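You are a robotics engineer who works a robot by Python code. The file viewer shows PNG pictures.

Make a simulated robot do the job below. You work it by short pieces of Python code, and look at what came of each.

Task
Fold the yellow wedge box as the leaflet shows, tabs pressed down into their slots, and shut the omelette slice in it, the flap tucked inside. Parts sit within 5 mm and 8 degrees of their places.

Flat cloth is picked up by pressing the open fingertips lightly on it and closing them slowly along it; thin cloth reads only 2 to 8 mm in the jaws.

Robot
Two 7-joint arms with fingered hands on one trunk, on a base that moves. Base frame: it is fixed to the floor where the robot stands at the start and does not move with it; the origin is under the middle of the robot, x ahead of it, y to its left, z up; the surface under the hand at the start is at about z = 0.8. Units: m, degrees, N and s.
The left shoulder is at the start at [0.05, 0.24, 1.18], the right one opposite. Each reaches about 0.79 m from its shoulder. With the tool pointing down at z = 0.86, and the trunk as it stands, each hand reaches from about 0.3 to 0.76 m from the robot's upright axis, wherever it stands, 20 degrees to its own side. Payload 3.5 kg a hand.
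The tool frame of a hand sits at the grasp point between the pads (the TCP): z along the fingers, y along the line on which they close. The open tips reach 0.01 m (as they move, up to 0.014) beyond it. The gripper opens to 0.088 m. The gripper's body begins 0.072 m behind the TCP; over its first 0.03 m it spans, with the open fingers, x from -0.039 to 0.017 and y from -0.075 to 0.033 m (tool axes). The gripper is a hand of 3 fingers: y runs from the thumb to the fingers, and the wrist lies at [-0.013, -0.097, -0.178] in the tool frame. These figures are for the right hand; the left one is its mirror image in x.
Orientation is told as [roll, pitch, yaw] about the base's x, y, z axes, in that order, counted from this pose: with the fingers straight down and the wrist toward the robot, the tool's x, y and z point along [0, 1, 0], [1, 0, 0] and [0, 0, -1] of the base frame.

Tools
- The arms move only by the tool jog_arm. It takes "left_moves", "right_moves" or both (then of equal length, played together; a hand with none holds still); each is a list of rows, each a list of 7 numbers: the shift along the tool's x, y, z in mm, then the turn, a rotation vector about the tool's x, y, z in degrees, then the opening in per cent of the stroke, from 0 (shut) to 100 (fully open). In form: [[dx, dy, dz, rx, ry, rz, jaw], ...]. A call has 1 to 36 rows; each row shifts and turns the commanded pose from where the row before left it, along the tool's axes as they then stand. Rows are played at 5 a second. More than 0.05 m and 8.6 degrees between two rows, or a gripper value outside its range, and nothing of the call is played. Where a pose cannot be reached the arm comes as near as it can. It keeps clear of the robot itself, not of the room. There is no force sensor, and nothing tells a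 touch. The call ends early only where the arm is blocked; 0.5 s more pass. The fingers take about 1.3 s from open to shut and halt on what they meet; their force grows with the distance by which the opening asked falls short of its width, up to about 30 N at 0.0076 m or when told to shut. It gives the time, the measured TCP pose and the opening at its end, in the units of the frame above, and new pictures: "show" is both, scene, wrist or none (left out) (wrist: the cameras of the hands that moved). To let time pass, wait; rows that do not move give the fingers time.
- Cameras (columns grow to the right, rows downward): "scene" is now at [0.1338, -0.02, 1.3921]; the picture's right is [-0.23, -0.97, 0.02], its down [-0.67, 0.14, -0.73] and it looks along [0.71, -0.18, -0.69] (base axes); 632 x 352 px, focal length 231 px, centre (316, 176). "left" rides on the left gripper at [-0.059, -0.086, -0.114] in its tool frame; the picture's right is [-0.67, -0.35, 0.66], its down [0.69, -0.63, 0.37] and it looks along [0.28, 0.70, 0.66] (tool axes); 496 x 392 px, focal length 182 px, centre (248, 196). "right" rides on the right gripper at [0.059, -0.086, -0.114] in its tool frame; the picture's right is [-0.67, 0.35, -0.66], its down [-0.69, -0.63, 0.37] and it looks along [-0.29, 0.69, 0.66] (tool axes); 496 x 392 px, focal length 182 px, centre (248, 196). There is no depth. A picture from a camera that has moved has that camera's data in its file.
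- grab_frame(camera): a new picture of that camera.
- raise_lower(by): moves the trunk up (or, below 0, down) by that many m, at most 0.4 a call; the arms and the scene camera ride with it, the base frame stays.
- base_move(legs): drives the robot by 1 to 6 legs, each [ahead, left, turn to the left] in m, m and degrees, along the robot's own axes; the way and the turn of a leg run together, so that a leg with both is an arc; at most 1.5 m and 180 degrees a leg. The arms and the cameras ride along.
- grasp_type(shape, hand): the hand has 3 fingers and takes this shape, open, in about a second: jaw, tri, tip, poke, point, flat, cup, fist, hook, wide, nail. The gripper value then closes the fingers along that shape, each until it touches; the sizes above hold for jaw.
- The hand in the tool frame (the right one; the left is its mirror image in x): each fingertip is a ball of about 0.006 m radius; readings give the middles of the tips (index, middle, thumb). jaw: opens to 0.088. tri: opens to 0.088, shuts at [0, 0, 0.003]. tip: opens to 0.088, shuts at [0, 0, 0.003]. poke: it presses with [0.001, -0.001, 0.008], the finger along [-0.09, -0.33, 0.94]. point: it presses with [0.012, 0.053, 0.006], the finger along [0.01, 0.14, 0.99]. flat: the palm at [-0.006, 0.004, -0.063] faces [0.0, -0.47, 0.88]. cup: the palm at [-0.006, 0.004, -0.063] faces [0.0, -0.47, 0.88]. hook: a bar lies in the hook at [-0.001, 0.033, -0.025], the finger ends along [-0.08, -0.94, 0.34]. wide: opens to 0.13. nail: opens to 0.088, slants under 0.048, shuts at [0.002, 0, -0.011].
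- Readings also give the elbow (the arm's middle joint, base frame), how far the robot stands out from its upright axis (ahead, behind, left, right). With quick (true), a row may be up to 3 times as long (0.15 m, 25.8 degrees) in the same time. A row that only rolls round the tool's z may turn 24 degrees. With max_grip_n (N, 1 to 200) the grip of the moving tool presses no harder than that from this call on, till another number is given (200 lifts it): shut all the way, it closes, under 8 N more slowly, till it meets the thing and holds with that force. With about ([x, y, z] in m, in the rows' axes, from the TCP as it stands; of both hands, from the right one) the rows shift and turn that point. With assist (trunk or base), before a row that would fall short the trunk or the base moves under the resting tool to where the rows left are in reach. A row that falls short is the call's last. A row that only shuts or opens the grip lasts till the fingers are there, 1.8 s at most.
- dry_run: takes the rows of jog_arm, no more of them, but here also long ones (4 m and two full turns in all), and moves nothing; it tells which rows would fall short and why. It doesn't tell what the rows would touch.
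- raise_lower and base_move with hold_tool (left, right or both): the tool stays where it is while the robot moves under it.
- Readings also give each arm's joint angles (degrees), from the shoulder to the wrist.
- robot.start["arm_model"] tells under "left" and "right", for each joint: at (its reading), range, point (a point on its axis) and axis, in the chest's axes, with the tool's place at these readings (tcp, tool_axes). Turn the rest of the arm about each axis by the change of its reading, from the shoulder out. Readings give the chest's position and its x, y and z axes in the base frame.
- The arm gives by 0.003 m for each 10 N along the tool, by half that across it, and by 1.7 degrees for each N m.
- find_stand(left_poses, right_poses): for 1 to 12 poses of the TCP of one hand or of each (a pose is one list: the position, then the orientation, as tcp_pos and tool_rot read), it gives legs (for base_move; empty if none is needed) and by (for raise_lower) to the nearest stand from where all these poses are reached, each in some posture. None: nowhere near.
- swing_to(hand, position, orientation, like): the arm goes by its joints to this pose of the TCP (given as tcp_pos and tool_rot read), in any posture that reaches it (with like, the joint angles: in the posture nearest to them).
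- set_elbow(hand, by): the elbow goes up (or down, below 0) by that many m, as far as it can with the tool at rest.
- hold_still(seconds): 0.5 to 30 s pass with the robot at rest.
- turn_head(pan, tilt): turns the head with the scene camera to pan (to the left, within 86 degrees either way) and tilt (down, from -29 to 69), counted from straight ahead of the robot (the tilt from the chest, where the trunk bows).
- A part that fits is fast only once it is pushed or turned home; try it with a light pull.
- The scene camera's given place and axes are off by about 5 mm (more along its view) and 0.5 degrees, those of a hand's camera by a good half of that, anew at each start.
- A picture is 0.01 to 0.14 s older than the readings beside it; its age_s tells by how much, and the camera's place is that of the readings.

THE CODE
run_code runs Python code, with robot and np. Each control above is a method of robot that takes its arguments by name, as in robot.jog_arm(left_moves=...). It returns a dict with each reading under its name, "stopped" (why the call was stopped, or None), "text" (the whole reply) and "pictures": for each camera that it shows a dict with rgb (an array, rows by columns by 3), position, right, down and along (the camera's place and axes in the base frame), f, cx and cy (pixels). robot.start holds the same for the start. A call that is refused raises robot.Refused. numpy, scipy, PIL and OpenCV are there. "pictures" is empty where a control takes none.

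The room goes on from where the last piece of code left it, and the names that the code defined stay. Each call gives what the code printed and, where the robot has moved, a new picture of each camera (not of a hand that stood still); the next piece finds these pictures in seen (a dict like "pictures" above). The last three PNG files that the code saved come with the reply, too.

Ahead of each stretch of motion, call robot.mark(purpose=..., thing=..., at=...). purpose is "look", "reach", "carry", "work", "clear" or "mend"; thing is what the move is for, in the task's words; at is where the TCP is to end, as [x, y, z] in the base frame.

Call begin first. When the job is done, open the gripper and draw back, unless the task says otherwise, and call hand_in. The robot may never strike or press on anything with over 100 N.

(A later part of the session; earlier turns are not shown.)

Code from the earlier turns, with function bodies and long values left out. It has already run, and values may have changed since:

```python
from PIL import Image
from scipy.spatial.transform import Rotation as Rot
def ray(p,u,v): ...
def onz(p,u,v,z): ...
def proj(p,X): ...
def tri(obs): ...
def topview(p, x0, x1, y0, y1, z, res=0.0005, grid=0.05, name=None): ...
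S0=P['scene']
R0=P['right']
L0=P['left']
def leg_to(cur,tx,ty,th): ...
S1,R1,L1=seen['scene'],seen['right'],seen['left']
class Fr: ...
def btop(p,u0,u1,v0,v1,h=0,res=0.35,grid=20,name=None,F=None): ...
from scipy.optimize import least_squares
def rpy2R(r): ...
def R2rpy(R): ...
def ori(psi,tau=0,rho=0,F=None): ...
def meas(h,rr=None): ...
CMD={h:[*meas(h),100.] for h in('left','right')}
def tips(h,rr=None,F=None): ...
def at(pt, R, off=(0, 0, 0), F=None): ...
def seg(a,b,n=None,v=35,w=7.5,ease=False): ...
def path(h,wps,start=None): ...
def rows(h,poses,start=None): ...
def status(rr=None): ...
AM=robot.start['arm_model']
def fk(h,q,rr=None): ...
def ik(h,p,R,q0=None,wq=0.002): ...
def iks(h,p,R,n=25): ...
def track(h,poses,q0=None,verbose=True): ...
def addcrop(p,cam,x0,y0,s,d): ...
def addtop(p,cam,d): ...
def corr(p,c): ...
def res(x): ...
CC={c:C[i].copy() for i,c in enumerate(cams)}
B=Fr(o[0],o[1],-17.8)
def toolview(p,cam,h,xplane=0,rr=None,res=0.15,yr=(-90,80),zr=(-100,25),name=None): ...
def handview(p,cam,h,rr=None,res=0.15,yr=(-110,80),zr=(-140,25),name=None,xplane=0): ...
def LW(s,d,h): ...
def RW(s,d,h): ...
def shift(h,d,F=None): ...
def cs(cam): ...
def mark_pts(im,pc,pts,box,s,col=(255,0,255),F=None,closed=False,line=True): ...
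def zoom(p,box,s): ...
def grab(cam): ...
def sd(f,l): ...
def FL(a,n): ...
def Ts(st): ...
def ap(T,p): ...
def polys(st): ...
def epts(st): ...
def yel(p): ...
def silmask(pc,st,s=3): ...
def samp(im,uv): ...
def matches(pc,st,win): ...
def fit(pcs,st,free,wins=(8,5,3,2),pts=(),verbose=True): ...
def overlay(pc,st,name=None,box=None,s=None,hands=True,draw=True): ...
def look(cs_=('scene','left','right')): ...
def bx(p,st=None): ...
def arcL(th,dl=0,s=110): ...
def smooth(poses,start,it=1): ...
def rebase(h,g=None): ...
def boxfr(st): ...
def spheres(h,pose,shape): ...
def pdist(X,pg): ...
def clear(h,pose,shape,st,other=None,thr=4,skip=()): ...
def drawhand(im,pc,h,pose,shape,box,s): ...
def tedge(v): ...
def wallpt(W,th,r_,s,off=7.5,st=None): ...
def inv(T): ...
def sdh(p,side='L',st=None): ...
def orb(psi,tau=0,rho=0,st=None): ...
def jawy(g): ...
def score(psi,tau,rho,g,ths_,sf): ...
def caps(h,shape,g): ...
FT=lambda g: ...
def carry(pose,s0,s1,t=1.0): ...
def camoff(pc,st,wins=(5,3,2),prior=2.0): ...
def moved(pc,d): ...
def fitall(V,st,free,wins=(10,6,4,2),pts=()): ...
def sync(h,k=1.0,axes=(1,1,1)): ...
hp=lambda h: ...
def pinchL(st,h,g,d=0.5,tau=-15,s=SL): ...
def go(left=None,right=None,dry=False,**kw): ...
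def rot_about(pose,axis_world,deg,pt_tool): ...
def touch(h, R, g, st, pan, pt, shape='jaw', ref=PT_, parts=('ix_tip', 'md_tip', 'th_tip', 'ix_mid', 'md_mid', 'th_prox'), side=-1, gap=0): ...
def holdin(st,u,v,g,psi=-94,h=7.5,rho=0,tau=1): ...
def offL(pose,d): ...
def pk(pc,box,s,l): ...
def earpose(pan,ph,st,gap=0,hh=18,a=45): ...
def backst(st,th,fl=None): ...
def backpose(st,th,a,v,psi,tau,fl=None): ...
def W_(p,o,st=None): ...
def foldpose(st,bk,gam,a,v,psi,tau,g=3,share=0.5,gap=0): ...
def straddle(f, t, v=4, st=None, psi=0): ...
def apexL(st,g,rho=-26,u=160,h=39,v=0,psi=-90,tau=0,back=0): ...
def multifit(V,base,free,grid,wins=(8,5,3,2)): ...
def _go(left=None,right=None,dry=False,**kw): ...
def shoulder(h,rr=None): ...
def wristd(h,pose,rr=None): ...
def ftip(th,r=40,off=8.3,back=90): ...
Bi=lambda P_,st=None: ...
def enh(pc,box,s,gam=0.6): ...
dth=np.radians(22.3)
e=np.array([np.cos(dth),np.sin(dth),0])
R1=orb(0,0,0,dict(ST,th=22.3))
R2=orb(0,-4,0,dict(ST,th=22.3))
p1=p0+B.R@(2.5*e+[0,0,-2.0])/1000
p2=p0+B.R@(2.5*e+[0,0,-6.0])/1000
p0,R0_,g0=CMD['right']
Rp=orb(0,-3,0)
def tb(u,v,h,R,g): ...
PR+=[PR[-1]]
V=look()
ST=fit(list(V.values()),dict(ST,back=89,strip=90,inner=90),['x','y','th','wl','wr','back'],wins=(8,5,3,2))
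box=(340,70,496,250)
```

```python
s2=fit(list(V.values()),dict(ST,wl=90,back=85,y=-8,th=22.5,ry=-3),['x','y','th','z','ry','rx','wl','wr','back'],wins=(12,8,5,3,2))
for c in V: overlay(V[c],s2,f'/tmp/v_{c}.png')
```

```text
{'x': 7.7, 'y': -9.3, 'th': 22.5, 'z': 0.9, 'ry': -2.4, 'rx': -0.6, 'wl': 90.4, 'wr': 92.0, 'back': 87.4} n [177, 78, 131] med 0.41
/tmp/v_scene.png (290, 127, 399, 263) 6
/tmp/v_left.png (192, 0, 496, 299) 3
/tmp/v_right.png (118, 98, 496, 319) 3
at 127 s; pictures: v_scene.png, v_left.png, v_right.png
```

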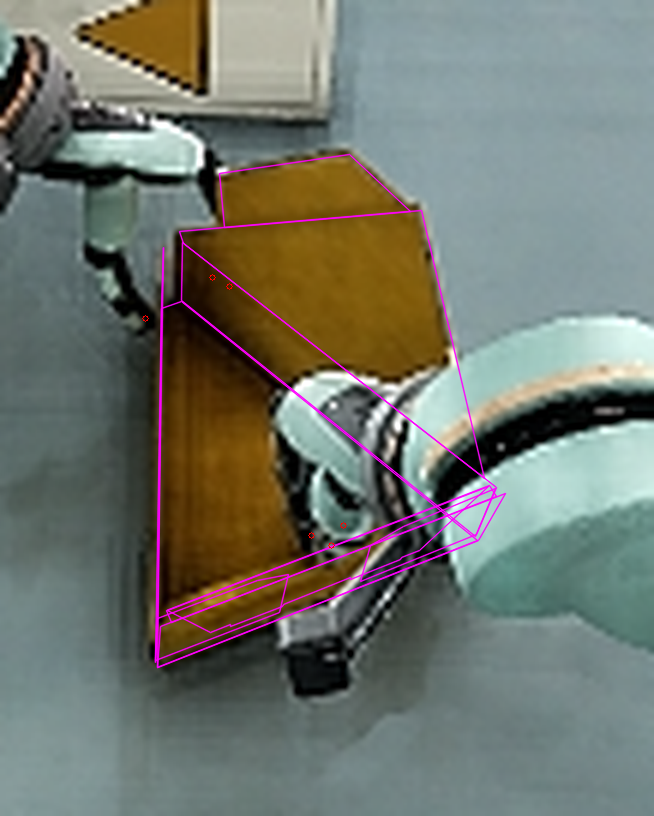

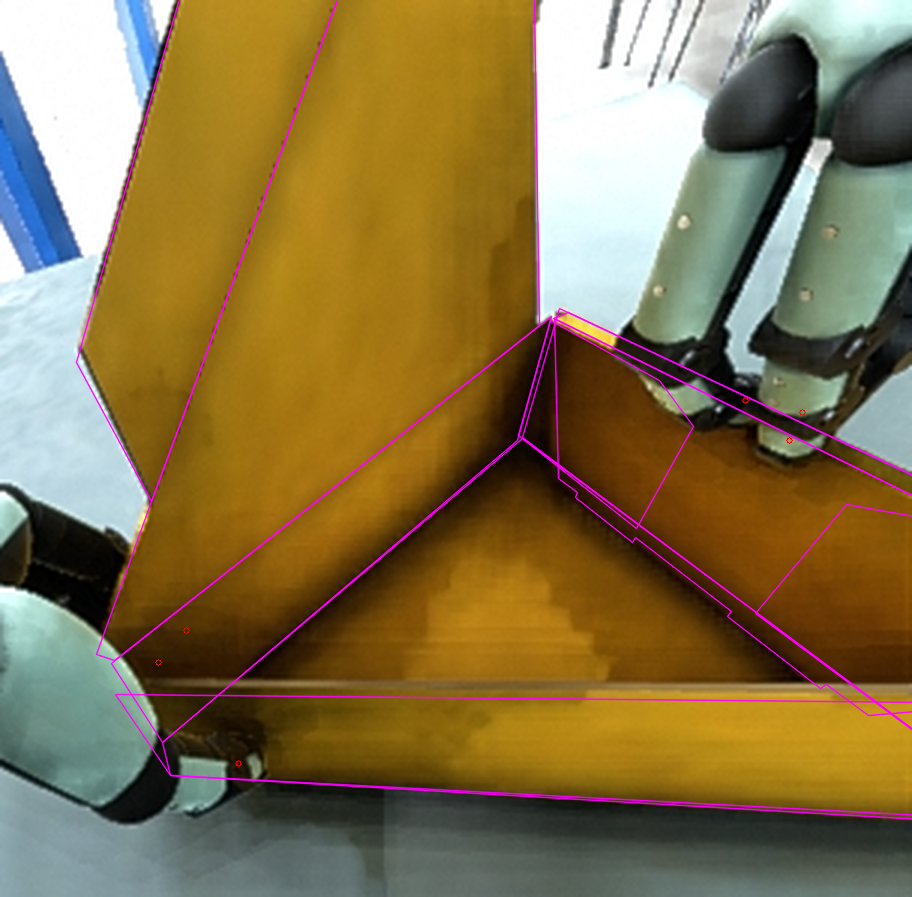

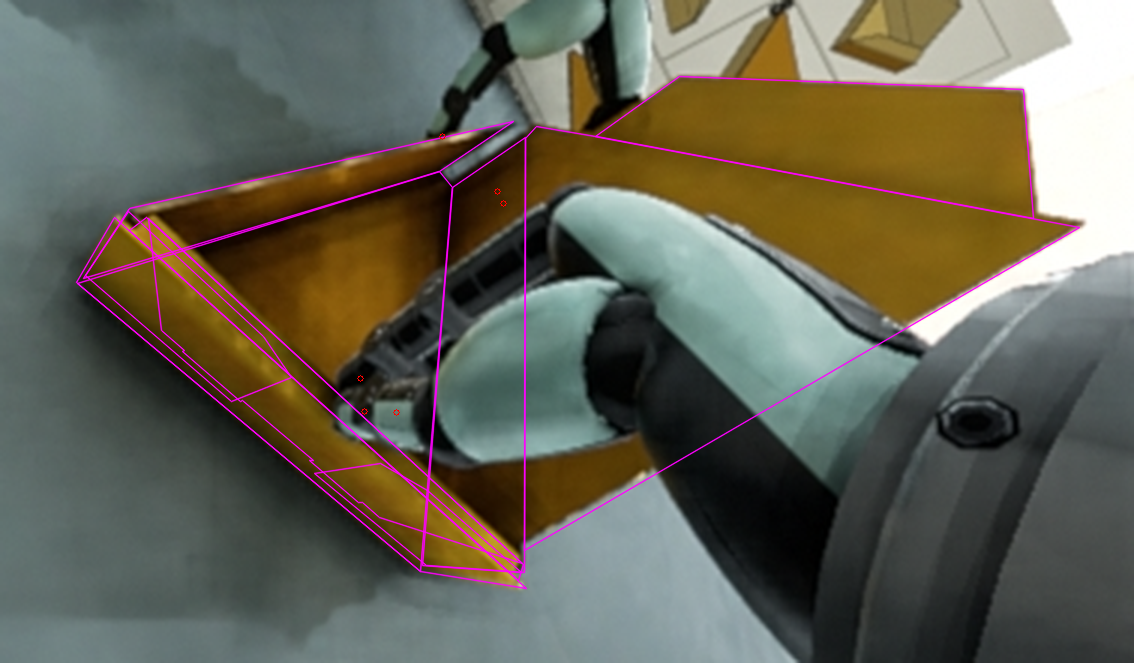

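```python
print(CC)
cands={}
for k,v in list(globals().items()):
    if isinstance(v,dict) and 'rgb' in v and 'position' in v: cands[k]=v
c0=np.array([0.76,0.01,0.83])
tiles=[]
for k,v in cands.items():
    d=(c0-v['position'])@v['along']
    if d<=0: continue
    uv=proj(v,c0);H,W=v['rgb'].shape[:2]
    ok=0<uv[0]<W and 0<uv[1]<H
    print(k,np.round(v['position'],3),uv.round(),round(d,2),ok)
```

```text
{'scene': array([ 0.35027073,  0.85488259, -1.39816292, -0.34821395,  0.12055138,
       -0.32277355]), 'left': array([-0.96206775, -0.29322479, -1.47662295,  0.0687015 ,  0.0029534 ,
        0.13591873]), 'right': array([-1.69201132, -0.51031595,  1.02880587, -0.0024476 ,  0.01421166,
       -0.24245682])}
S0 [ 0.134 -0.02   1.392] [264. 174.] 0.82 True
R0 [ 0.331 -0.34   1.184] [115.  35.] 0.43 True
L0 [0.398 0.328 1.127] [392.  23.] 0.36 True
S1 [ 0.207 -0.268  1.38 ] [174. 173.] 0.7 True
L1 [ 0.564 -0.037  1.131] [283. 234.] 0.35 True
S2 [ 0.208 -0.268  1.381] [174. 174.] 0.7 True
R3 [ 0.385 -0.467  0.921] [311.  72.] 0.49 True
S3 [ 0.208 -0.268  1.381] [174. 174.] 0.7 True
at 127 s; pictures: none, as the robot has not moved
```

```python
SP={'S0':corr(S0,CC['scene']),'L0':corr(L0,CC['left']),'R0':corr(R0,CC['right']),'L1':corr(L1,CC['left']),'S1':corr(S1,CC['scene']),'now':V['scene']}
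def tile(pc,c0,half,size=480,draw=None):
    uv=proj(pc,c0);H,W=pc['rgb'].shape[:2]
    x0,y0=int(uv[0]-half),int(uv[1]-half);box=(x0,y0,x0+2*half,y0+2*half);s=size//(2*half)
    im=zoom(pc,box,s)
    if draw: draw(im,pc,box,s)
    o=np.zeros((size,size,3),np.uint8);o[:im.shape[0],:im.shape[1]]=im;return o,box,s
hs={'S0':30,'L0':60,'R0':60,'L1':60,'S1':40,'now':40}
T_={k:tile(v,c0,hs[k]) for k,v in SP.items()}
ims=[t[0] for t in T_.values()]
Image.fromarray(np.vstack([np.hstack(ims[:3]),np.hstack(ims[3:])])).save('/tmp/a.png')
print({k:t[1:] for k,t in T_.items()})
```

```text
{'S0': ((233, 141, 293, 201), 8), 'L0': ((331, -35, 451, 85), 4), 'R0': ((55, -25, 175, 95), 4), 'L1': ((223, 174, 343, 294), 4), 'S1': ((133, 130, 213, 210), 6), 'now': ((143, 138, 223, 218), 6)}
at 127 s; pictures: a.png
```

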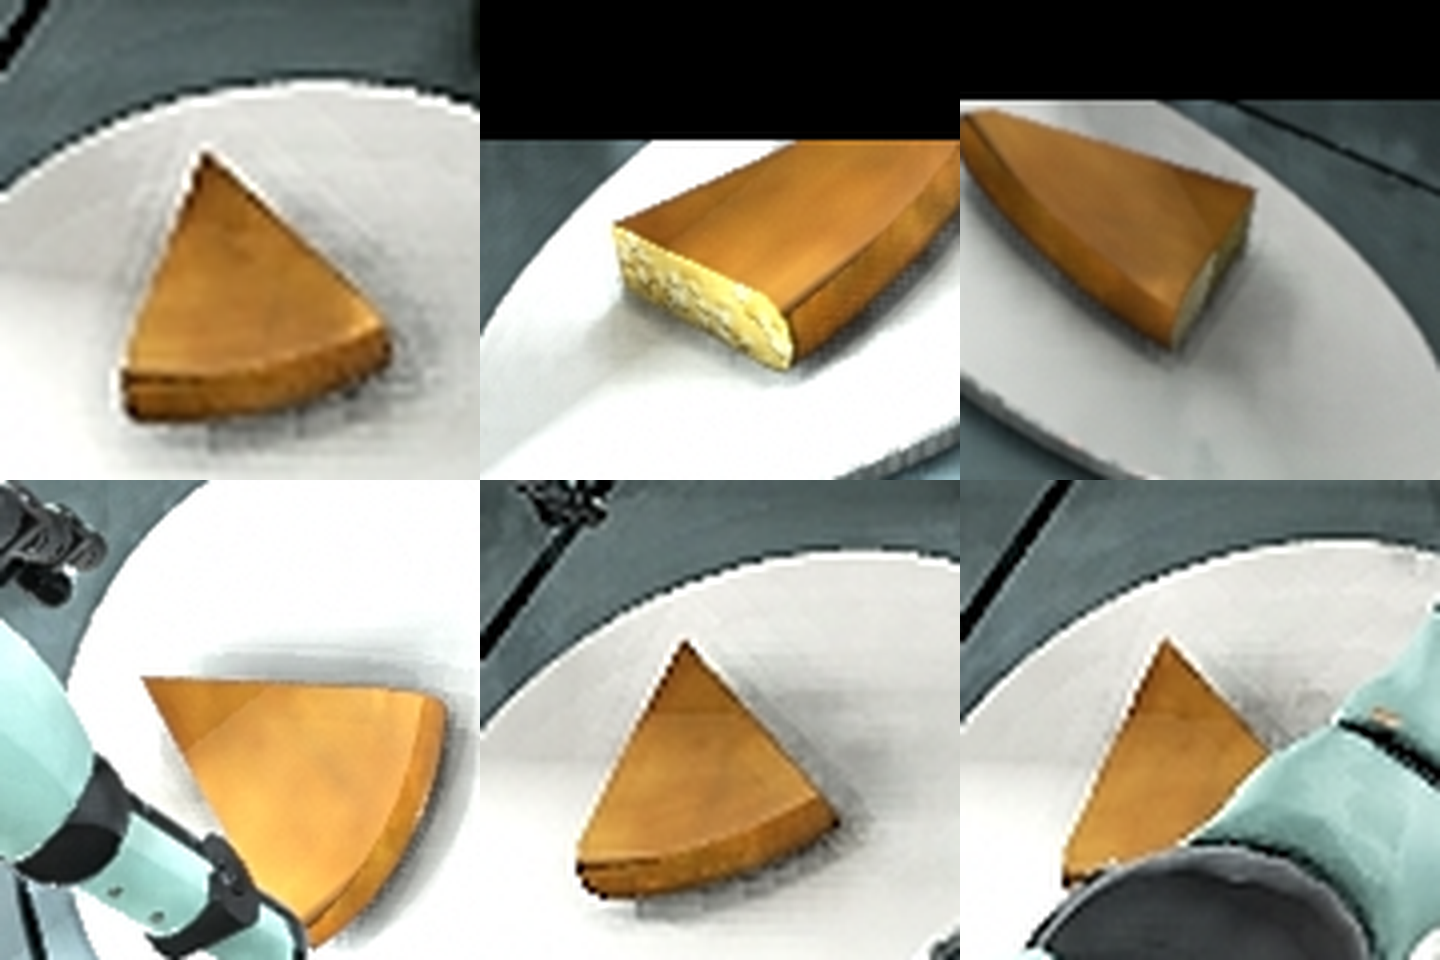

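```python
def ray(pc,u,v):
    d=pc['along']+pc['right']*(u-pc['cx'])/pc['f']+pc['down']*(v-pc['cy'])/pc['f'];return pc['position'],d/np.linalg.norm(d)
def tri2(obs):
    O=[]
    for k,(x,y) in obs.items():
        _,box,s=T_[k];O.append((SP[k],box[0]+x/s,box[1]+y/s))
    f=lambda X:np.concatenate([proj(pc,X)-[u,v] for pc,u,v in O])
    r=least_squares(f,c0);return r.x,r.fun.round(1)
P_={}
for n,o in dict(tip=dict(S0=(206,153),L0=(135,224),R0=(296,189),L1=(141,197),S1=(205,158),now=(206,157)),
   lt=dict(L0=(298,306),S0=(130,371),S1=(103,378)),rt=dict(R0=(224,290),S0=(372,322),L1=(417,213),S1=(335,313)),
   lb=dict(L0=(310,371),S0=(135,420),S1=(123,417)),rb=dict(R0=(212,349),S1=(358,343),S0=(388,365))).items():
    X,e=tri2(o);P_[n]=B.l(X);print(n,P_[n].round(1),e)
for n in('lt','rt','lb','rb'):
    d=P_['tip'][:2]-P_[n][:2];print(n,np.linalg.norm(d).round(1),np.degrees(np.arctan2(d[1],d[0])).round(1))
_,box,s=T_['L0'];o,d=ray(SP['L0'],box[0]+142/s,box[1]+282/s);o=B.l(o);d=d@B.R
t=np.dot(P_['tip'][:2]-o[:2],d[:2])/np.dot(d[:2],d[:2]);print('tip bottom',(o+t*d).round(1))
```

```text
tip [189.4 484.3  49.2] [ 0.3 -0.6 -0.   0.1  0.8 -0.2  1.   0.9 -0.3 -0.3 -0.1 -0.4]
lt [ 57.1 481.   45. ] [ 0.6  0.6  0.1 -0.9 -0.3 -0.5]
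rt [ 94.2 385.7  51.3] [-0.9  1.4  1.1 -1.7  0.1  0.9 -0.8 -1.7]
lb [ 50.8 482.6  18.6] [ 0.   0.  -0.2 -0.1  0.1  0. ]
rb [ 94.2 385.7  18.2] [-0.1  0.   0.2 -0.  -0.2 -0.2]
lt 132.3 1.4
rt 137.1 46.0
lb 138.7 0.7
rb 137.0 46.0
tip bottom [190.3 486.7  19.3]
at 127 s; pictures: none, as the robot has not moved
```

```python
ST=dict(s2,ry=0,rx=0,z=-0.5,x=8.0,y=-8.5,th=22.5,back=88,wl=88,wr=88)
SL=dict(tip=np.array([189.6,484.5]),th=23.5,z0=18.6,R=137.,t=31.)
def slicegrip(tip,th,z0,d=80,hg=16,tau=6,g=77,dpsi=0,rho=0):
    R=ori(th-90+dpsi,tau,rho);e=np.array([np.cos(np.radians(th)),np.sin(np.radians(th))])
    c=np.r_[np.array(tip[:2])-d*e,z0+hg];return [at(c,R,(0,0,2.7)),R,g]
for gap in (6,10):
  for tau in (0,5,9,13):
    for g in (77,82):
        tp=bx((7.5+gap+137,0,0));p=slicegrip(tp,ST['th'],0,tau=tau,g=g,hg=17)
        print(gap,tau,g,clear('left',p,'jaw',ST,thr=2.5))
p=slicegrip(SL['tip'],SL['th'],SL['z0']);print(ik('left',p[0],p[1],wq=0.02),wristd('left',p))
# lid frames
def lidfr(st):
    T=Ts(st);A=T['lid'][:3,:3];s=A@np.array([0.9191,0.3940,0]);r=A@np.array([0.3940,-0.9191,0]);n=A@np.array([0,0,1.])
    o=ap(T['lid'],np.array([22.767,-127.819,0]));return o,s,r,n
def LID(s_,r_,n_,st):
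    o,s,r,n=lidfr(st);return o+s*s_+r*r_+n*n_
def lidpinch(st,g,s_=85,r_=95,beta=35,back=0,thumb_out=True):
    o,s,r,n=lidfr(st);b=np.radians(beta);z=np.cos(b)*s-np.sin(b)*r;y=n if thumb_out else -n;x=np.cross(y,z)
    R=B.R@np.stack([x,y,z],1);return [at(LID(s_,r_,-1,st),R,(0,0,2.7+back)),R,g]
for lid in (0,25,45,68):
    st=dict(ST,lid=lid,wr=90);p=lidpinch(st,2)
    print(lid,B.l(p[0]).round(),round(wristd('right',p)),clear('right',p,'jaw',st,thr=3))
    iks('right',p[0],p[1])
```

```text
6 0 77 {'md_mid:lid': -0.5, 'md_mid:wr': -1.4, 'md_prox:lid': -1.5, 'md_prox:wr': 0.6, 'md_tip:wr': -0.2, 'th_prox:wl': 0.1}
6 0 82 {'ix_mid:wr': 2.5, 'md_mid:lid': -0.9, 'md_mid:wr': -3.1, 'md_prox:lid': -1.3, 'md_prox:wr': 0.7, 'md_tip:wr': -1.9, 'th_prox:wl': -1.5, 'th_tip:wl': 1.0}
6 5 77 {'md_mid:lid': 2.1, 'md_mid:wr': 0.2, 'md_prox:lid': 2.1, 'md_tip:wr': 0.9, 'th_prox:wl': -1.5, 'th_tip:wl': 1.0}
6 5 82 {'md_mid:lid': 1.7, 'md_mid:wr': -1.4, 'md_prox:lid': 2.2, 'md_tip:wr': -1.1, 'th_prox:wl': -3.2, 'th_tip:wl': -0.7}
6 9 77 {'md_mid:wr': 1.7, 'md_tip:wr': 1.2, 'th_prox:wl': -2.7, 'th_tip:wl': -0.2}
6 9 82 {'md_mid:wr': 0.0, 'md_tip:wr': -0.7, 'th_prox:wl': -4.3, 'th_tip:wl': -1.8}
6 13 77 {'md_tip:wr': 1.8, 'th_base:wl': 1.6, 'th_prox:wl': -3.6, 'th_tip:floor': 2.4, 'th_tip:wl': -1.1}
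6 13 82 {'md_mid:wr': 1.7, 'md_tip:wr': -0.1, 'th_base:wl': 1.1, 'th_prox:wl': -5.2, 'th_tip:floor': 2.0, 'th_tip:wl': -2.7}
10 0 77 {'md_mid:lid': -2.1, 'md_mid:wr': -2.9, 'md_prox:lid': -3.0, 'md_prox:wr': -0.5, 'md_tip:wr': -1.7, 'th_prox:wl': -1.4, 'th_tip:wl': 1.1}
10 0 82 {'ix_mid:wr': 0.9, 'ix_tip:wr': 2.1, 'md_mid:lid': -2.5, 'md_mid:wr': -4.6, 'md_prox:lid': -2.9, 'md_prox:wr': -0.5, 'md_tip:wr': -3.4, 'th_prox:wl': -3.1, 'th_tip:wl': -0.6}
10 5 77 {'md_mid:lid': 0.5, 'md_mid:wr': -1.3, 'md_prox:lid': 0.5, 'md_tip:wr': -0.7, 'th_prox:wl': -3.1, 'th_tip:wl': -0.6}
10 5 82 {'md_mid:lid': 0.1, 'md_mid:wr': -3.0, 'md_prox:lid': 0.6, 'md_tip:wr': -2.7, 'th_prox:wl': -4.8, 'th_tip:wl': -2.3}
10 9 77 {'md_mid:lid': 2.3, 'md_mid:wr': 0.1, 'md_tip:wr': -0.3, 'th_prox:wl': -4.2, 'th_tip:wl': -1.7}
10 9 82 {'md_mid:lid': 1.2, 'md_mid:wr': -1.5, 'md_tip:wr': -2.3, 'th_prox:wl': -5.9, 'th_tip:wl': -3.4}
10 13 77 {'md_mid:wr': 1.8, 'md_tip:wr': 0.2, 'th_base:wl': 1.1, 'th_prox:wl': -5.2, 'th_tip:floor': 2.4, 'th_tip:wl': -2.7}
10 13 82 {'md_mid:wr': 0.1, 'md_tip:wr': -1.7, 'th_base:wl': 0.6, 'th_prox:wl': -6.8, 'th_tip:floor': 2.0, 'th_tip:wl': -4.3}
(array([  30.20109821,   41.75528376,    4.85575922,   66.01939859,
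        111.57749007, -104.69870173,  -42.37382226]), np.float64(0.00954919283410628)) 520.9342961310267
0 [ 99. -23. 148.] 430 {'ix_tip:lid': -1.2, 'md_tip:flap': 2.1, 'md_tip:lid': -1.2, 'th_tip:lid': 1.1}
25 [ 70.   5. 139.] 359 {'ix_tip:lid': -1.2, 'md_tip:flap': 2.1, 'md_tip:lid': -1.2, 'th_tip:lid': 1.1}
45 [ 50.  25. 120.] 324 {'ix_tip:lid': -1.2, 'md_tip:flap': 2.1, 'md_tip:lid': -1.2, 'th_tip:lid': 1.1}
68 [35. 40. 88.] 322 {'ix_tip:lid': -1.2, 'md_tip:flap': 2.1, 'md_tip:lid': -1.2, 'th_tip:lid': 1.1}
at 127 s; pictures: none, as the robot has not moved
```

```python
for tout in (True,False):
  for beta in (25,45):
    print('thumb_out',tout,'beta',beta)
    for lid in (0,45,68):
        st=dict(ST,lid=lid,wr=90);p=lidpinch(st,2,beta=beta,thumb_out=tout)
        o=iks('right',p[0],p[1],n=14)
        w=B.l(p[0]+p[1]@np.array([-.013,-.097,-.178]))
        print(' lid',lid,'wrist',w.round(),round(wristd('right',p)),len(o))
        for q in o[:1]+o[len(o)//2:len(o)//2+1]+o[-1:]: print('    ',q.round(),B.l(fk('right',q)[2][3]).round())
print(AM['right']['range'])
```

```text
thumb_out True beta 25
 lid 0 wrist [  60. -203.  234.] 427 9
     [  28.   13.    3.   98.  117. -109.  -97.] [-201. -229.  117.]
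     [ 36.  47. -31.  99. -84.  64.  25.] [-178. -361.  208.]
     [ 57.  63. -66. 100. -41.  41.   8.] [-142. -392.  311.]
 lid 45 wrist [-53. -92. 250.] 324 11
     [  28.   34.  -34.  124.   68.  -79. -100.] [-207. -312.  148.]
     [ 67.  58. -82. 126.  46. -41. -67.] [-108. -363.  327.]
     [  41.   48.  -52.  125. -150.   61.   58.] [-162. -357.  220.]
 lid 68 wrist [-105.  -41.  211.] 317 7
     [ 119.   15. -145.  125.   12.  -66.   24.] [-47. -99. 486.]
     [ 70.  46. -94. 127.  29. -69. -51.] [ -79. -312.  303.]
     [  8.   5. -29. 125. 162.  91.  -3.] [-316. -184.   77.]
thumb_out True beta 45
 lid 0 wrist [  88. -174.  283.] 438 9
     [  38.   28.  -13.   96.  119. -105.  -79.] [-153. -283.  170.]
     [116. -16. 145.  96.  62. 139. -81.] [-83.   9. 424.]
     [ 84.  63. -94.  97. -35.  43.  24.] [ -97. -360.  402.]
 lid 45 wrist [-50. -40. 285.] 332 8
     [ 49.  40. -53. 124.  70. -91. -59.] [-122. -311.  222.]
     [ 68.  49. -74. 124.  66. -72. -50.] [ -83. -324.  312.]
     [  77.   50.  -84.  124. -151.   65.   99.] [ -71. -319.  350.]
 lid 68 wrist [-110.   19.  229.] 334 6
     [  34.   22.  -55.  122.   41. -112.  -66.] [-182. -242.  132.]
     [ 30.  18. -51. 122. 145. 112.  34.] [-203. -229.  117.]
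     [ 45.  29. -65. 123. 157. 109.  57.] [-134. -263.  177.]
thumb_out False beta 25
 lid 0 wrist [-87. -75. 211.] 319 9
     [  0. -21.  -8. 124.   5. -58.  76.] [-350.  -60.   97.]
     [  5.  -2. -17. 124.   1. -64. 103.] [-329. -150.   77.]
     [ 61.  53. -84. 126. 138.  96. -35.] [-112. -351.  287.]
 lid 45 wrist [-147.  -16.   96.] 377 10
     [ -11.   -5.  -29.  110. -107.  -22.  143.] [-411. -129.   85.]
     [-16. -17. -22. 110.  20.  11.  -7.] [-428.  -75.  102.]
     [  4.  15. -45. 111.  78.  52. -65.] [-340. -228.   81.]
 lid 68 wrist [-150.  -14.   22.] 435 10
     [ -10.   -7.  -26.   94. -162.  -40. -170.] [-407. -123.   85.]
     [ 25.  26. -73.  96. -70. -89. 162.] [-235. -271.  114.]
     [ 17.  23. -64.  96.  54.  77. -64.] [-272. -262.   99.]
thumb_out False beta 45
 lid 0 wrist [-64. -52. 265.] 322 11
     [ 12. -21. -10. 124.   0. -88.  84.] [-301.  -56.  102.]
     [ 16.  -5. -17. 124.   9. -97. 104.] [-275. -131.   87.]
     [  69.   51.  -80.  126.   46. -105. -170.] [ -88. -333.  318.]
 lid 45 wrist [-152.   34.  134.] 371 10
     [ -3.  -3. -40. 112. -70. -56. 113.] [-377. -136.   79.]
     [-17. -21. -31. 111.  72.  29. -87.] [-426.  -49.  112.]
     [  27.   21.  -66.  113.   82.  107. -104.] [-222. -243.  111.]
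 lid 68 wrist [-163.   44.   42.] 438 10
     [ 11.  11. -58.  95. -78. -84. 140.] [-304. -202.   80.]
     [ -7.  -7. -37.  94.  31.  54. -63.] [-396. -118.   84.]
     [  39.   20.  -87.   95.   59.  128. -109.] [-174. -228.  133.]
[[-66.0, 170.0], [-23.0, 147.0], [-147.0, 147.0], [2.0, 144.0], [-164.0, 164.0], [-164.0, 164.0], [-172.0, 172.0]]
at 127 s; pictures: none, as the robot has not moved
```

```python
p0,R0_,g0=CMD['right']
e=np.array([np.cos(np.radians(22.5)),np.sin(np.radians(22.5)),0])
PR=path('right',[(p0+B.R@(4.5*e)/1000,R0_,0,dict(n=3)),(p0+B.R@(4.5*e+[0,0,1.0])/1000,R0_,0,dict(n=3))])
pl,Rl,gl=CMD['left']
PL=[[pl,Rl,gl]]*2+path('left',[(pl,Rl,66,dict(n=4))])
robot.mark(purpose='work',thing='top of the end wall, to press the tabs down into their slots',at=PR[-1][0].tolist())
go(left=PL,right=PR)
V=look()
s2=fit(list(V.values()),dict(ST,ry=-0.5),['x','y','th','z','ry','wl','wr','back'],wins=(12,8,5,3,2))
for c in V: overlay(V[c],s2,f'/tmp/v_{c}.png')
print(Bi(tips('left'),s2).round(1),Bi(tips('right'),s2).round(1))
```

```text
t 129.8 stopped None
left tcp [154.7  52.7  39.9] err [ 1.4  0.2 -1. ] rot err [-0.2 -0.  -0.3] open 0.057 q [57.1, 9.1, -22.7, 49.6, 93.7, -87.0, -4.5]
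   tips [[167.0, 19.7, 39.6], [178.4, 26.1, 33.7], [135.7, 82.2, 37.2]] tool [[-0.0052, 0.0347, 0.0029], [0.0091, 0.0349, 0.0027], [-0.0002, -0.0351, 0.0029]]
right tcp [14.3 -4.4 62.5] err [0.7 0.1 4. ] rot err [-0.1 -0.3  0.2] open 0.0 q [33.6, 32.0, -44.0, 123.7, 55.8, -106.6, 75.7]
   tips [[15.8, 2.0, 59.3], [20.6, -10.7, 60.3], [10.6, -6.1, 59.2]] tool [[0.0053, 0.0041, 0.003], [-0.0083, 0.0035, 0.0021], [-0.0001, -0.0039, 0.0035]]
{'x': 6.2, 'y': -8.8, 'th': 22.8, 'z': 4.3, 'ry': 1.2, 'wl': 91.3, 'wr': 91.9, 'back': 92.3} n [185, 69, 139] med 0.42
/tmp/v_scene.png (290, 125, 397, 263) 6
/tmp/v_left.png (189, 0, 496, 300) 3
/tmp/v_right.png (114, 101, 492, 316) 3
[[158.5 -36.1  38.7]
 [171.6 -34.7  33.1]
 [154.   33.7  36.2]] [[11.9  6.2 55.3]
 [11.3 -7.4 56.2]
 [ 3.9  0.8 55. ]]
at 130 s; pictures: scene, right, left, v_scene.png, v_left.png, v_right.png
```

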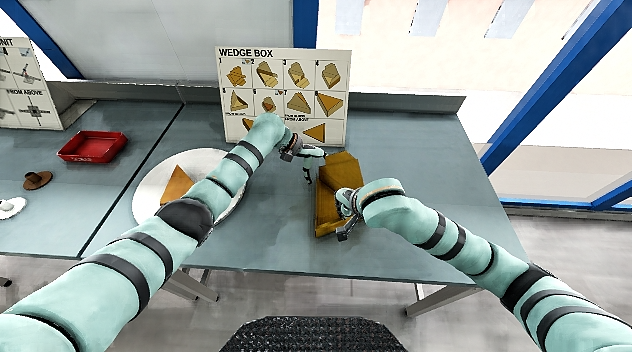

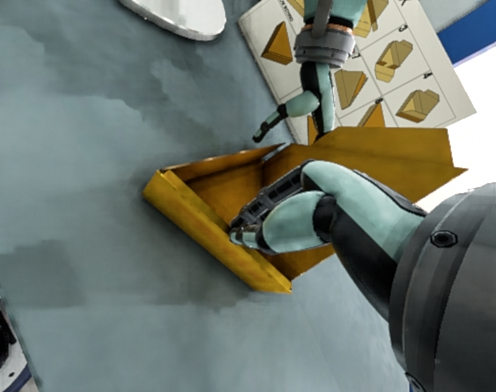

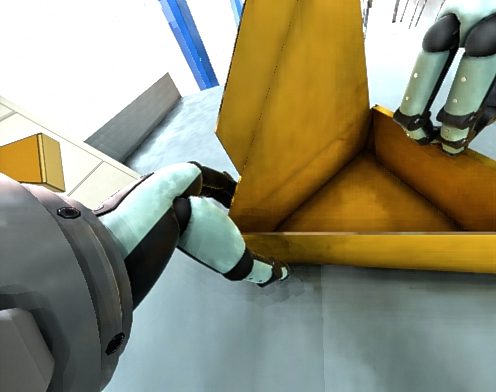

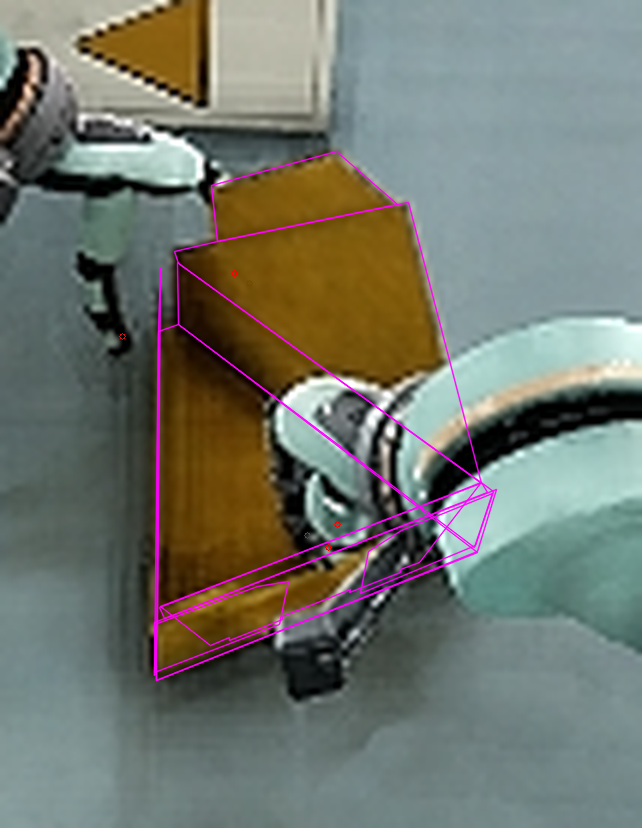

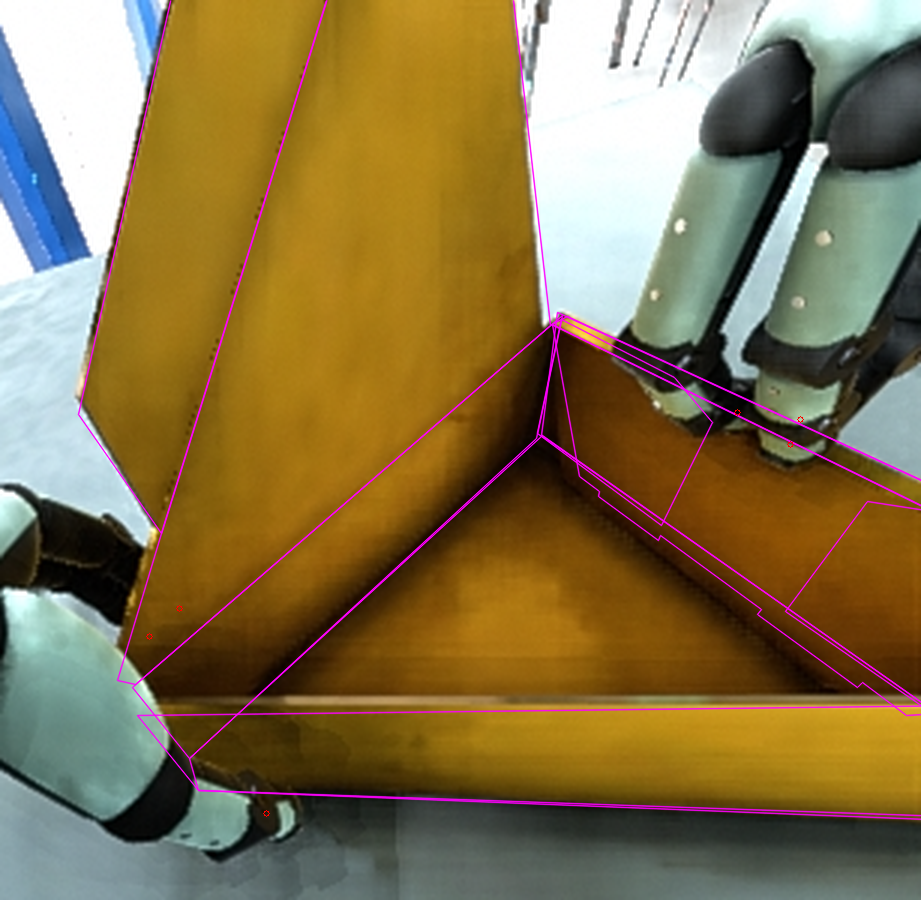

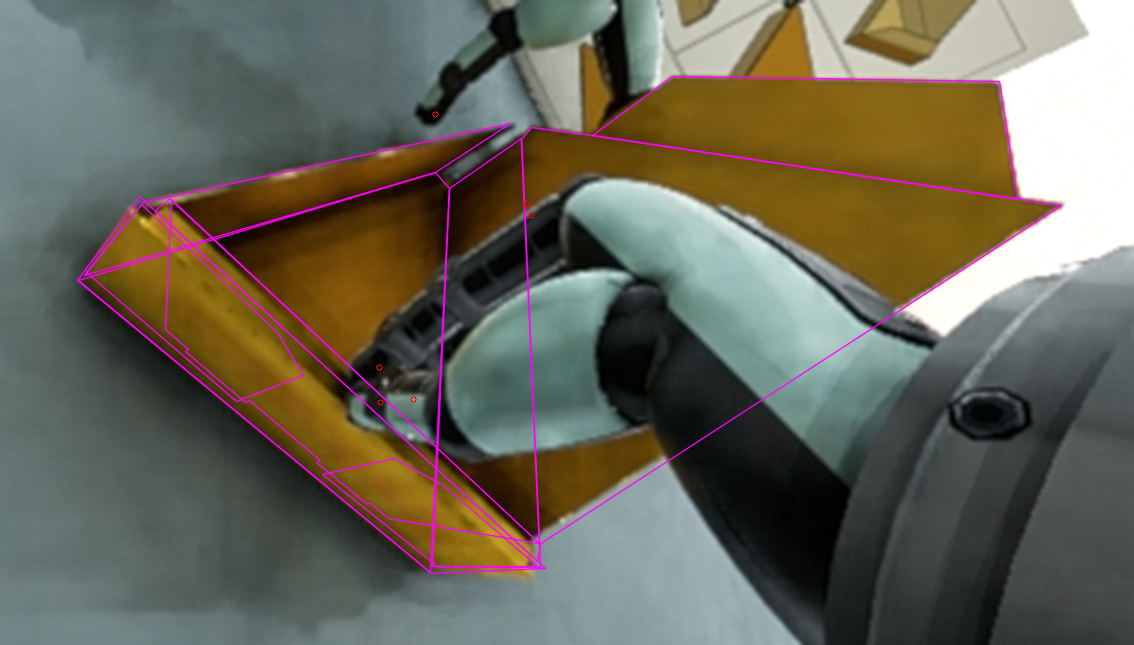

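```python
ST=fit(list(V.values()),dict(ST,wl=90,wr=91,back=89),['x','y','th','wl','wr','back'],wins=(8,5,3,2))
def spline(keys,start,n,ease=True):
    # keys: list of (pose,t in 0..1]; smooth path through them
    from scipy.interpolate import PchipInterpolator,CubicSpline
    from scipy.spatial.transform import Slerp
    ts=np.r_[0,[k[1] for k in keys]];Pp=np.array([start[0]]+[k[0][0] for k in keys]);G=[start[2]]+[k[0][2] for k in keys]
    sl=Slerp(ts,Rot.from_matrix([start[1]]+[k[0][1] for k in keys]))
    fp=PchipInterpolator(ts,Pp);fg=PchipInterpolator(ts,G)
    return [[fp(t),sl(t).as_matrix(),float(np.clip(fg(t),0,100))] for t in np.linspace(0,1,n+1)[1:]]
def steps(ps,start):
    o=[];a=start
    for b in ps: o.append((round(np.linalg.norm(b[0]-a[0])*1000),round(np.degrees(Rot.from_matrix(a[1].T@b[1]).magnitude()),1)));a=b
    return o
pre=slicegrip(SL['tip'],SL['th'],SL['z0']+62,tau=5,g=100,dpsi=6,hg=17)
k1=apexL(ST,66,rho=-22,u=174,h=74,v=0,psi=-80)
k2=apexL(ST,70,rho=-16,u=180,h=98,v=45,psi=-80)
k3=[B.w((125,300,115)),ori(-60,3,-5),95]
N=20
PL=spline([(k1,0.14),(k2,0.27),(k3,0.68),(pre,1)],CMD['left'],N)
wait=lidpinch(ST,60,beta=38,back=85)
from scipy.spatial.transform import Slerp
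p0,R0_,_=CMD['right'];sl=Slerp([0,1],Rot.from_matrix([R0_,wait[1]]))
r1=[p0+B.R@np.array([-2,-1,22])/1000,sl(0.07).as_matrix(),0]
r2=[B.w(bx((-22,-30,135))),sl(0.5).as_matrix(),25]
PR=spline([(r1,0.12),(r2,0.53),(wait,1)],CMD['right'],N)
print(steps(PL,CMD['left']));print(steps(PR,CMD['right']))
for a,b in zip(PL,PR): print(Bi(B.l(a[0])).round(),round(wristd('left',a)),clear('left',a,'jaw',ST,thr=7),'|',Bi(B.l(b[0])).round(),clear('right',b,'jaw',ST,other=('left',a,'jaw'),thr=10))
track('right',PR[1::3]+PR[-1:]);track('left',PL[1::3]+PL[-1:])
go(left=PL,right=PR,dry=True);
```

```text
{'x': 8.1, 'y': -8.4, 'th': 22.9, 'wl': 90.0, 'wr': 92.0, 'back': 85.7} n [181, 52, 133] med 0.36
[(16, np.float64(1.4)), (14, np.float64(1.4)), (12, np.float64(1.5)), (18, np.float64(2.3)), (24, np.float64(2.3)), (21, np.float64(1.7)), (22, np.float64(1.4)), (24, np.float64(1.4)), (25, np.float64(1.4)), (26, np.float64(1.4)), (26, np.float64(1.4)), (26, np.float64(1.4)), (25, np.float64(1.4)), (24, np.float64(1.2)), (24, np.float64(0.8)), (24, np.float64(0.8)), (24, np.float64(0.8)), (24, np.float64(0.8)), (24, np.float64(0.8)), (24, np.float64(0.8))]
[(10, np.float64(3.6)), (9, np.float64(3.6)), (8, np.float64(5.3)), (8, np.float64(6.4)), (8, np.float64(6.4)), (9, np.float64(6.4)), (9, np.float64(6.4)), (9, np.float64(6.4)), (9, np.float64(6.4)), (8, np.float64(6.4)), (8, np.float64(6.5)), (8, np.float64(6.5)), (8, np.float64(6.5)), (8, np.float64(6.5)), (9, np.float64(6.5)), (9, np.float64(6.5)), (10, np.float64(6.5)), (10, np.float64(6.5)), (11, np.float64(6.5)), (11, np.float64(6.5))]
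[166.  -1.  55.] 558 {} | [ 6.  2. 69.] {'ix_tip:inner': 9.6, 'ix_tip:strip': 9.6, 'md_tip:inner': 9.8, 'md_tip:strip': 9.8, 'th_tip:back': 6.8, 'th_tip:inner': 6.2, 'th_tip:strip': 6.1}
[172.  -1.  68.] 555 {} | [ 5.  1. 78.] {}
[175.   1.  79.] 548 {} | [ 3.  1. 86.] {}
[177.  15.  90.] 534 {} | [ 0. -1. 93.] {}
[180.  37.  99.] 517 {} | [ -3.  -4. 100.] {}
[183.  57. 103.] 503 {} | [ -8.  -8. 106.] {}
[187.  79. 106.] 492 {} | [-12. -13. 112.] {}
[191. 102. 108.] 482 {} | [-16. -18. 118.] {}
[197. 126. 111.] 473 {} | [-19. -23. 125.] {}
[203. 151. 112.] 465 {} | [-21. -28. 131.] {}
[210. 176. 114.] 459 {} | [-22. -32. 138.] {}
[217. 200. 115.] 455 {} | [-22. -36. 145.] {}
[224. 225. 115.] 453 {} | [-20. -40. 151.] {}
[230. 248. 115.] 452 {} | [-18. -44. 158.] {}
[237. 271. 115.] 454 {} | [-14. -48. 165.] {}
[245. 294. 113.] 458 {} | [-10. -52. 172.] {}
[253. 316. 111.] 464 {} | [ -5. -56. 179.] {}
[261. 338. 108.] 471 {} | [  1. -60. 186.] {}
[270. 361. 105.] 480 {} | [  7. -64. 193.] {}
[279. 383. 101.] 490 {} | [ 15. -69. 201.] {}
[  34.   34.  -44.  126.   56. -103.   69.] 0.0 [-179. -306.  163.]
[ 34.  42. -44. 132.  53. -89.  51.] 0.0 [-186. -340.  182.]
[ 31.  52. -42. 136.  54. -71.  27.] 0.0 [-205. -384.  213.]
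[ 32.  63. -41. 136.  62. -51.  -1.] 0.0 [-217. -418.  256.]
[ 33.  69. -38. 132.  86. -41. -41.] 0.0 [-222. -432.  283.]
[ 32.  65. -30. 124. 114. -54. -76.] 0.0 [-218. -424.  268.]
[ 37.  60. -27. 113. 132. -72. -96.] 0.0 [-191. -408.  264.]
[ 37.  60. -27. 113. 132. -72. -96.] 0.0 [-191. -408.  264.]
[ 59.  11. -23.  51.  93. -88.  -1.] 0.0 [-78. 300. 221.]
[ 55.  18. -24.  69.  92. -92.   8.] 0.0 [-89. 343. 210.]
[ 48.  26. -21.  81.  96. -96.   8.] 0.0 [-112.  395.  199.]
[ 42.  34. -16.  88. 101. -98.   3.] 0.0 [-141.  444.  196.]
[  36.   41.   -9.   90.  106. -100.   -6.] 0.0 [-171.  481.  197.]
[  31.   45.   -2.   86.  110. -102.  -15.] 0.0 [-194.  504.  201.]
[  29.   48.    4.   78.  114. -104.  -27.] 0.0 [-206.  518.  208.]
[  29.   48.    4.   78.  114. -104.  -27.] 0.0 [-206.  518.  208.]
20 rows; every row is in reach
left fingertips at the last pose, as now bent (base frame): [[0.731, -0.021, 0.9], [0.745, -0.018, 0.9], [0.722, 0.049, 0.893]]
right fingertips at the last pose, as now bent (base frame): [[0.504, -0.456, 0.994], [0.511, -0.453, 1.006], [0.511, -0.461, 0.998]]
at 130 s; pictures: scene
```

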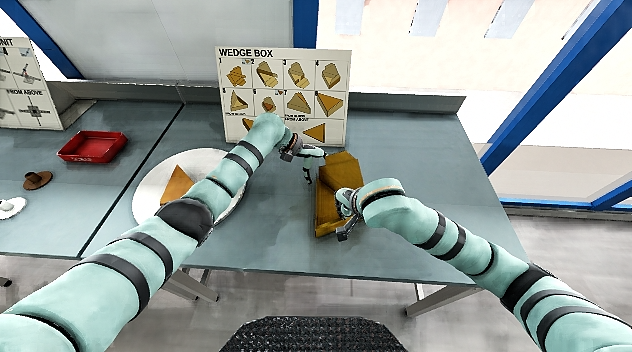

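```python
robot.mark(purpose='reach',thing='omelette slice',at=slicegrip(SL['tip'],SL['th'],SL['z0'],tau=5,dpsi=6,hg=17)[0].tolist())
go(left=PL,right=PR)
V=look()
ST=fit([V['scene'],V['right']],ST,['x','y','th','wl','wr','back'],wins=(8,5,3,2))
def slicepoly(S,hh,R_=None):
    a=np.radians(S['th']+180+np.linspace(-22.5,22.5,10));R_=R_ or S['R']
    return np.array([np.r_[S['tip'],hh]]+[np.r_[S['tip']+R_*np.array([np.cos(x),np.sin(x)]),hh] for x in a])
def showslice(pc,S,name,pad=40,draw=True):
    uv=proj(pc,B.w(slicepoly(S,S['z0']+15)));H,W=pc['rgb'].shape[:2]
    box=(int(max(0,uv[:,0].min()-pad)),int(max(0,uv[:,1].min()-pad)),int(min(W,uv[:,0].max()+pad)),int(min(H,uv[:,1].max()+pad)))
    s=max(2,int(min(1000/(box[2]-box[0]),900/(box[3]-box[1]))));im=zoom(pc,box,s)
    if draw:
        mark_pts(im,pc,slicepoly(S,S['z0']+S['t'],S['R']-4),box,s,closed=True);mark_pts(im,pc,slicepoly(S,S['z0']),box,s,closed=True,col=(0,0,255))
    mark_pts(im,pc,tips('left'),box,s,col=(255,0,0),line=False);Image.fromarray(im).save(name);print(name,box,s)
showslice(V['left'],SL,'/tmp/a.png')
overlay(V['scene'],ST,'/tmp/v_scene.png');overlay(V['right'],ST,'/tmp/v_right.png')
```

```text
t 134.8 stopped None
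left tcp [116.8 454.9  98.8] err [ 0.6  2.1 -1.5] rot err [-0.2  0.2 -0.3] open 0.0822 q [28.9, 49.6, 2.5, 77.6, 115.6, -102.1, -28.1]
   tips [[135.1, 412.2, 99.0], [149.8, 415.9, 100.3], [93.0, 498.4, 93.2]] tool [[-0.0048, 0.0461, 0.0039], [0.0098, 0.0501, 0.0029], [0.0005, -0.0498, 0.0012]]
right tcp [ 50.1 -64.8 200.9] err [1.7 1.1 0.8] rot err [0.2 0.1 0.1] open 0.0517 q [44.1, 68.5, -38.4, 114.3, 137.7, -60.9, -104.7]
   tips [[26.4, -43.4, 194.0], [32.3, -35.5, 205.0], [75.8, -85.7, 199.9]] tool [[0.0052, 0.0321, 0.0029], [-0.0095, 0.033, 0.0038], [-0.0001, -0.033, 0.0034]]
{'x': 10.7, 'y': -10.4, 'th': 22.4, 'wl': 85.6, 'wr': 91.5, 'back': 87.3} n [157, 169] med 0.29
/tmp/a.png (205, 149, 415, 323) 4
/tmp/v_scene.png (290, 125, 399, 262) 6
/tmp/v_right.png (23, 117, 253, 298) 5
at 135 s; pictures: scene, right, left, a.png, v_scene.png, v_right.png
```

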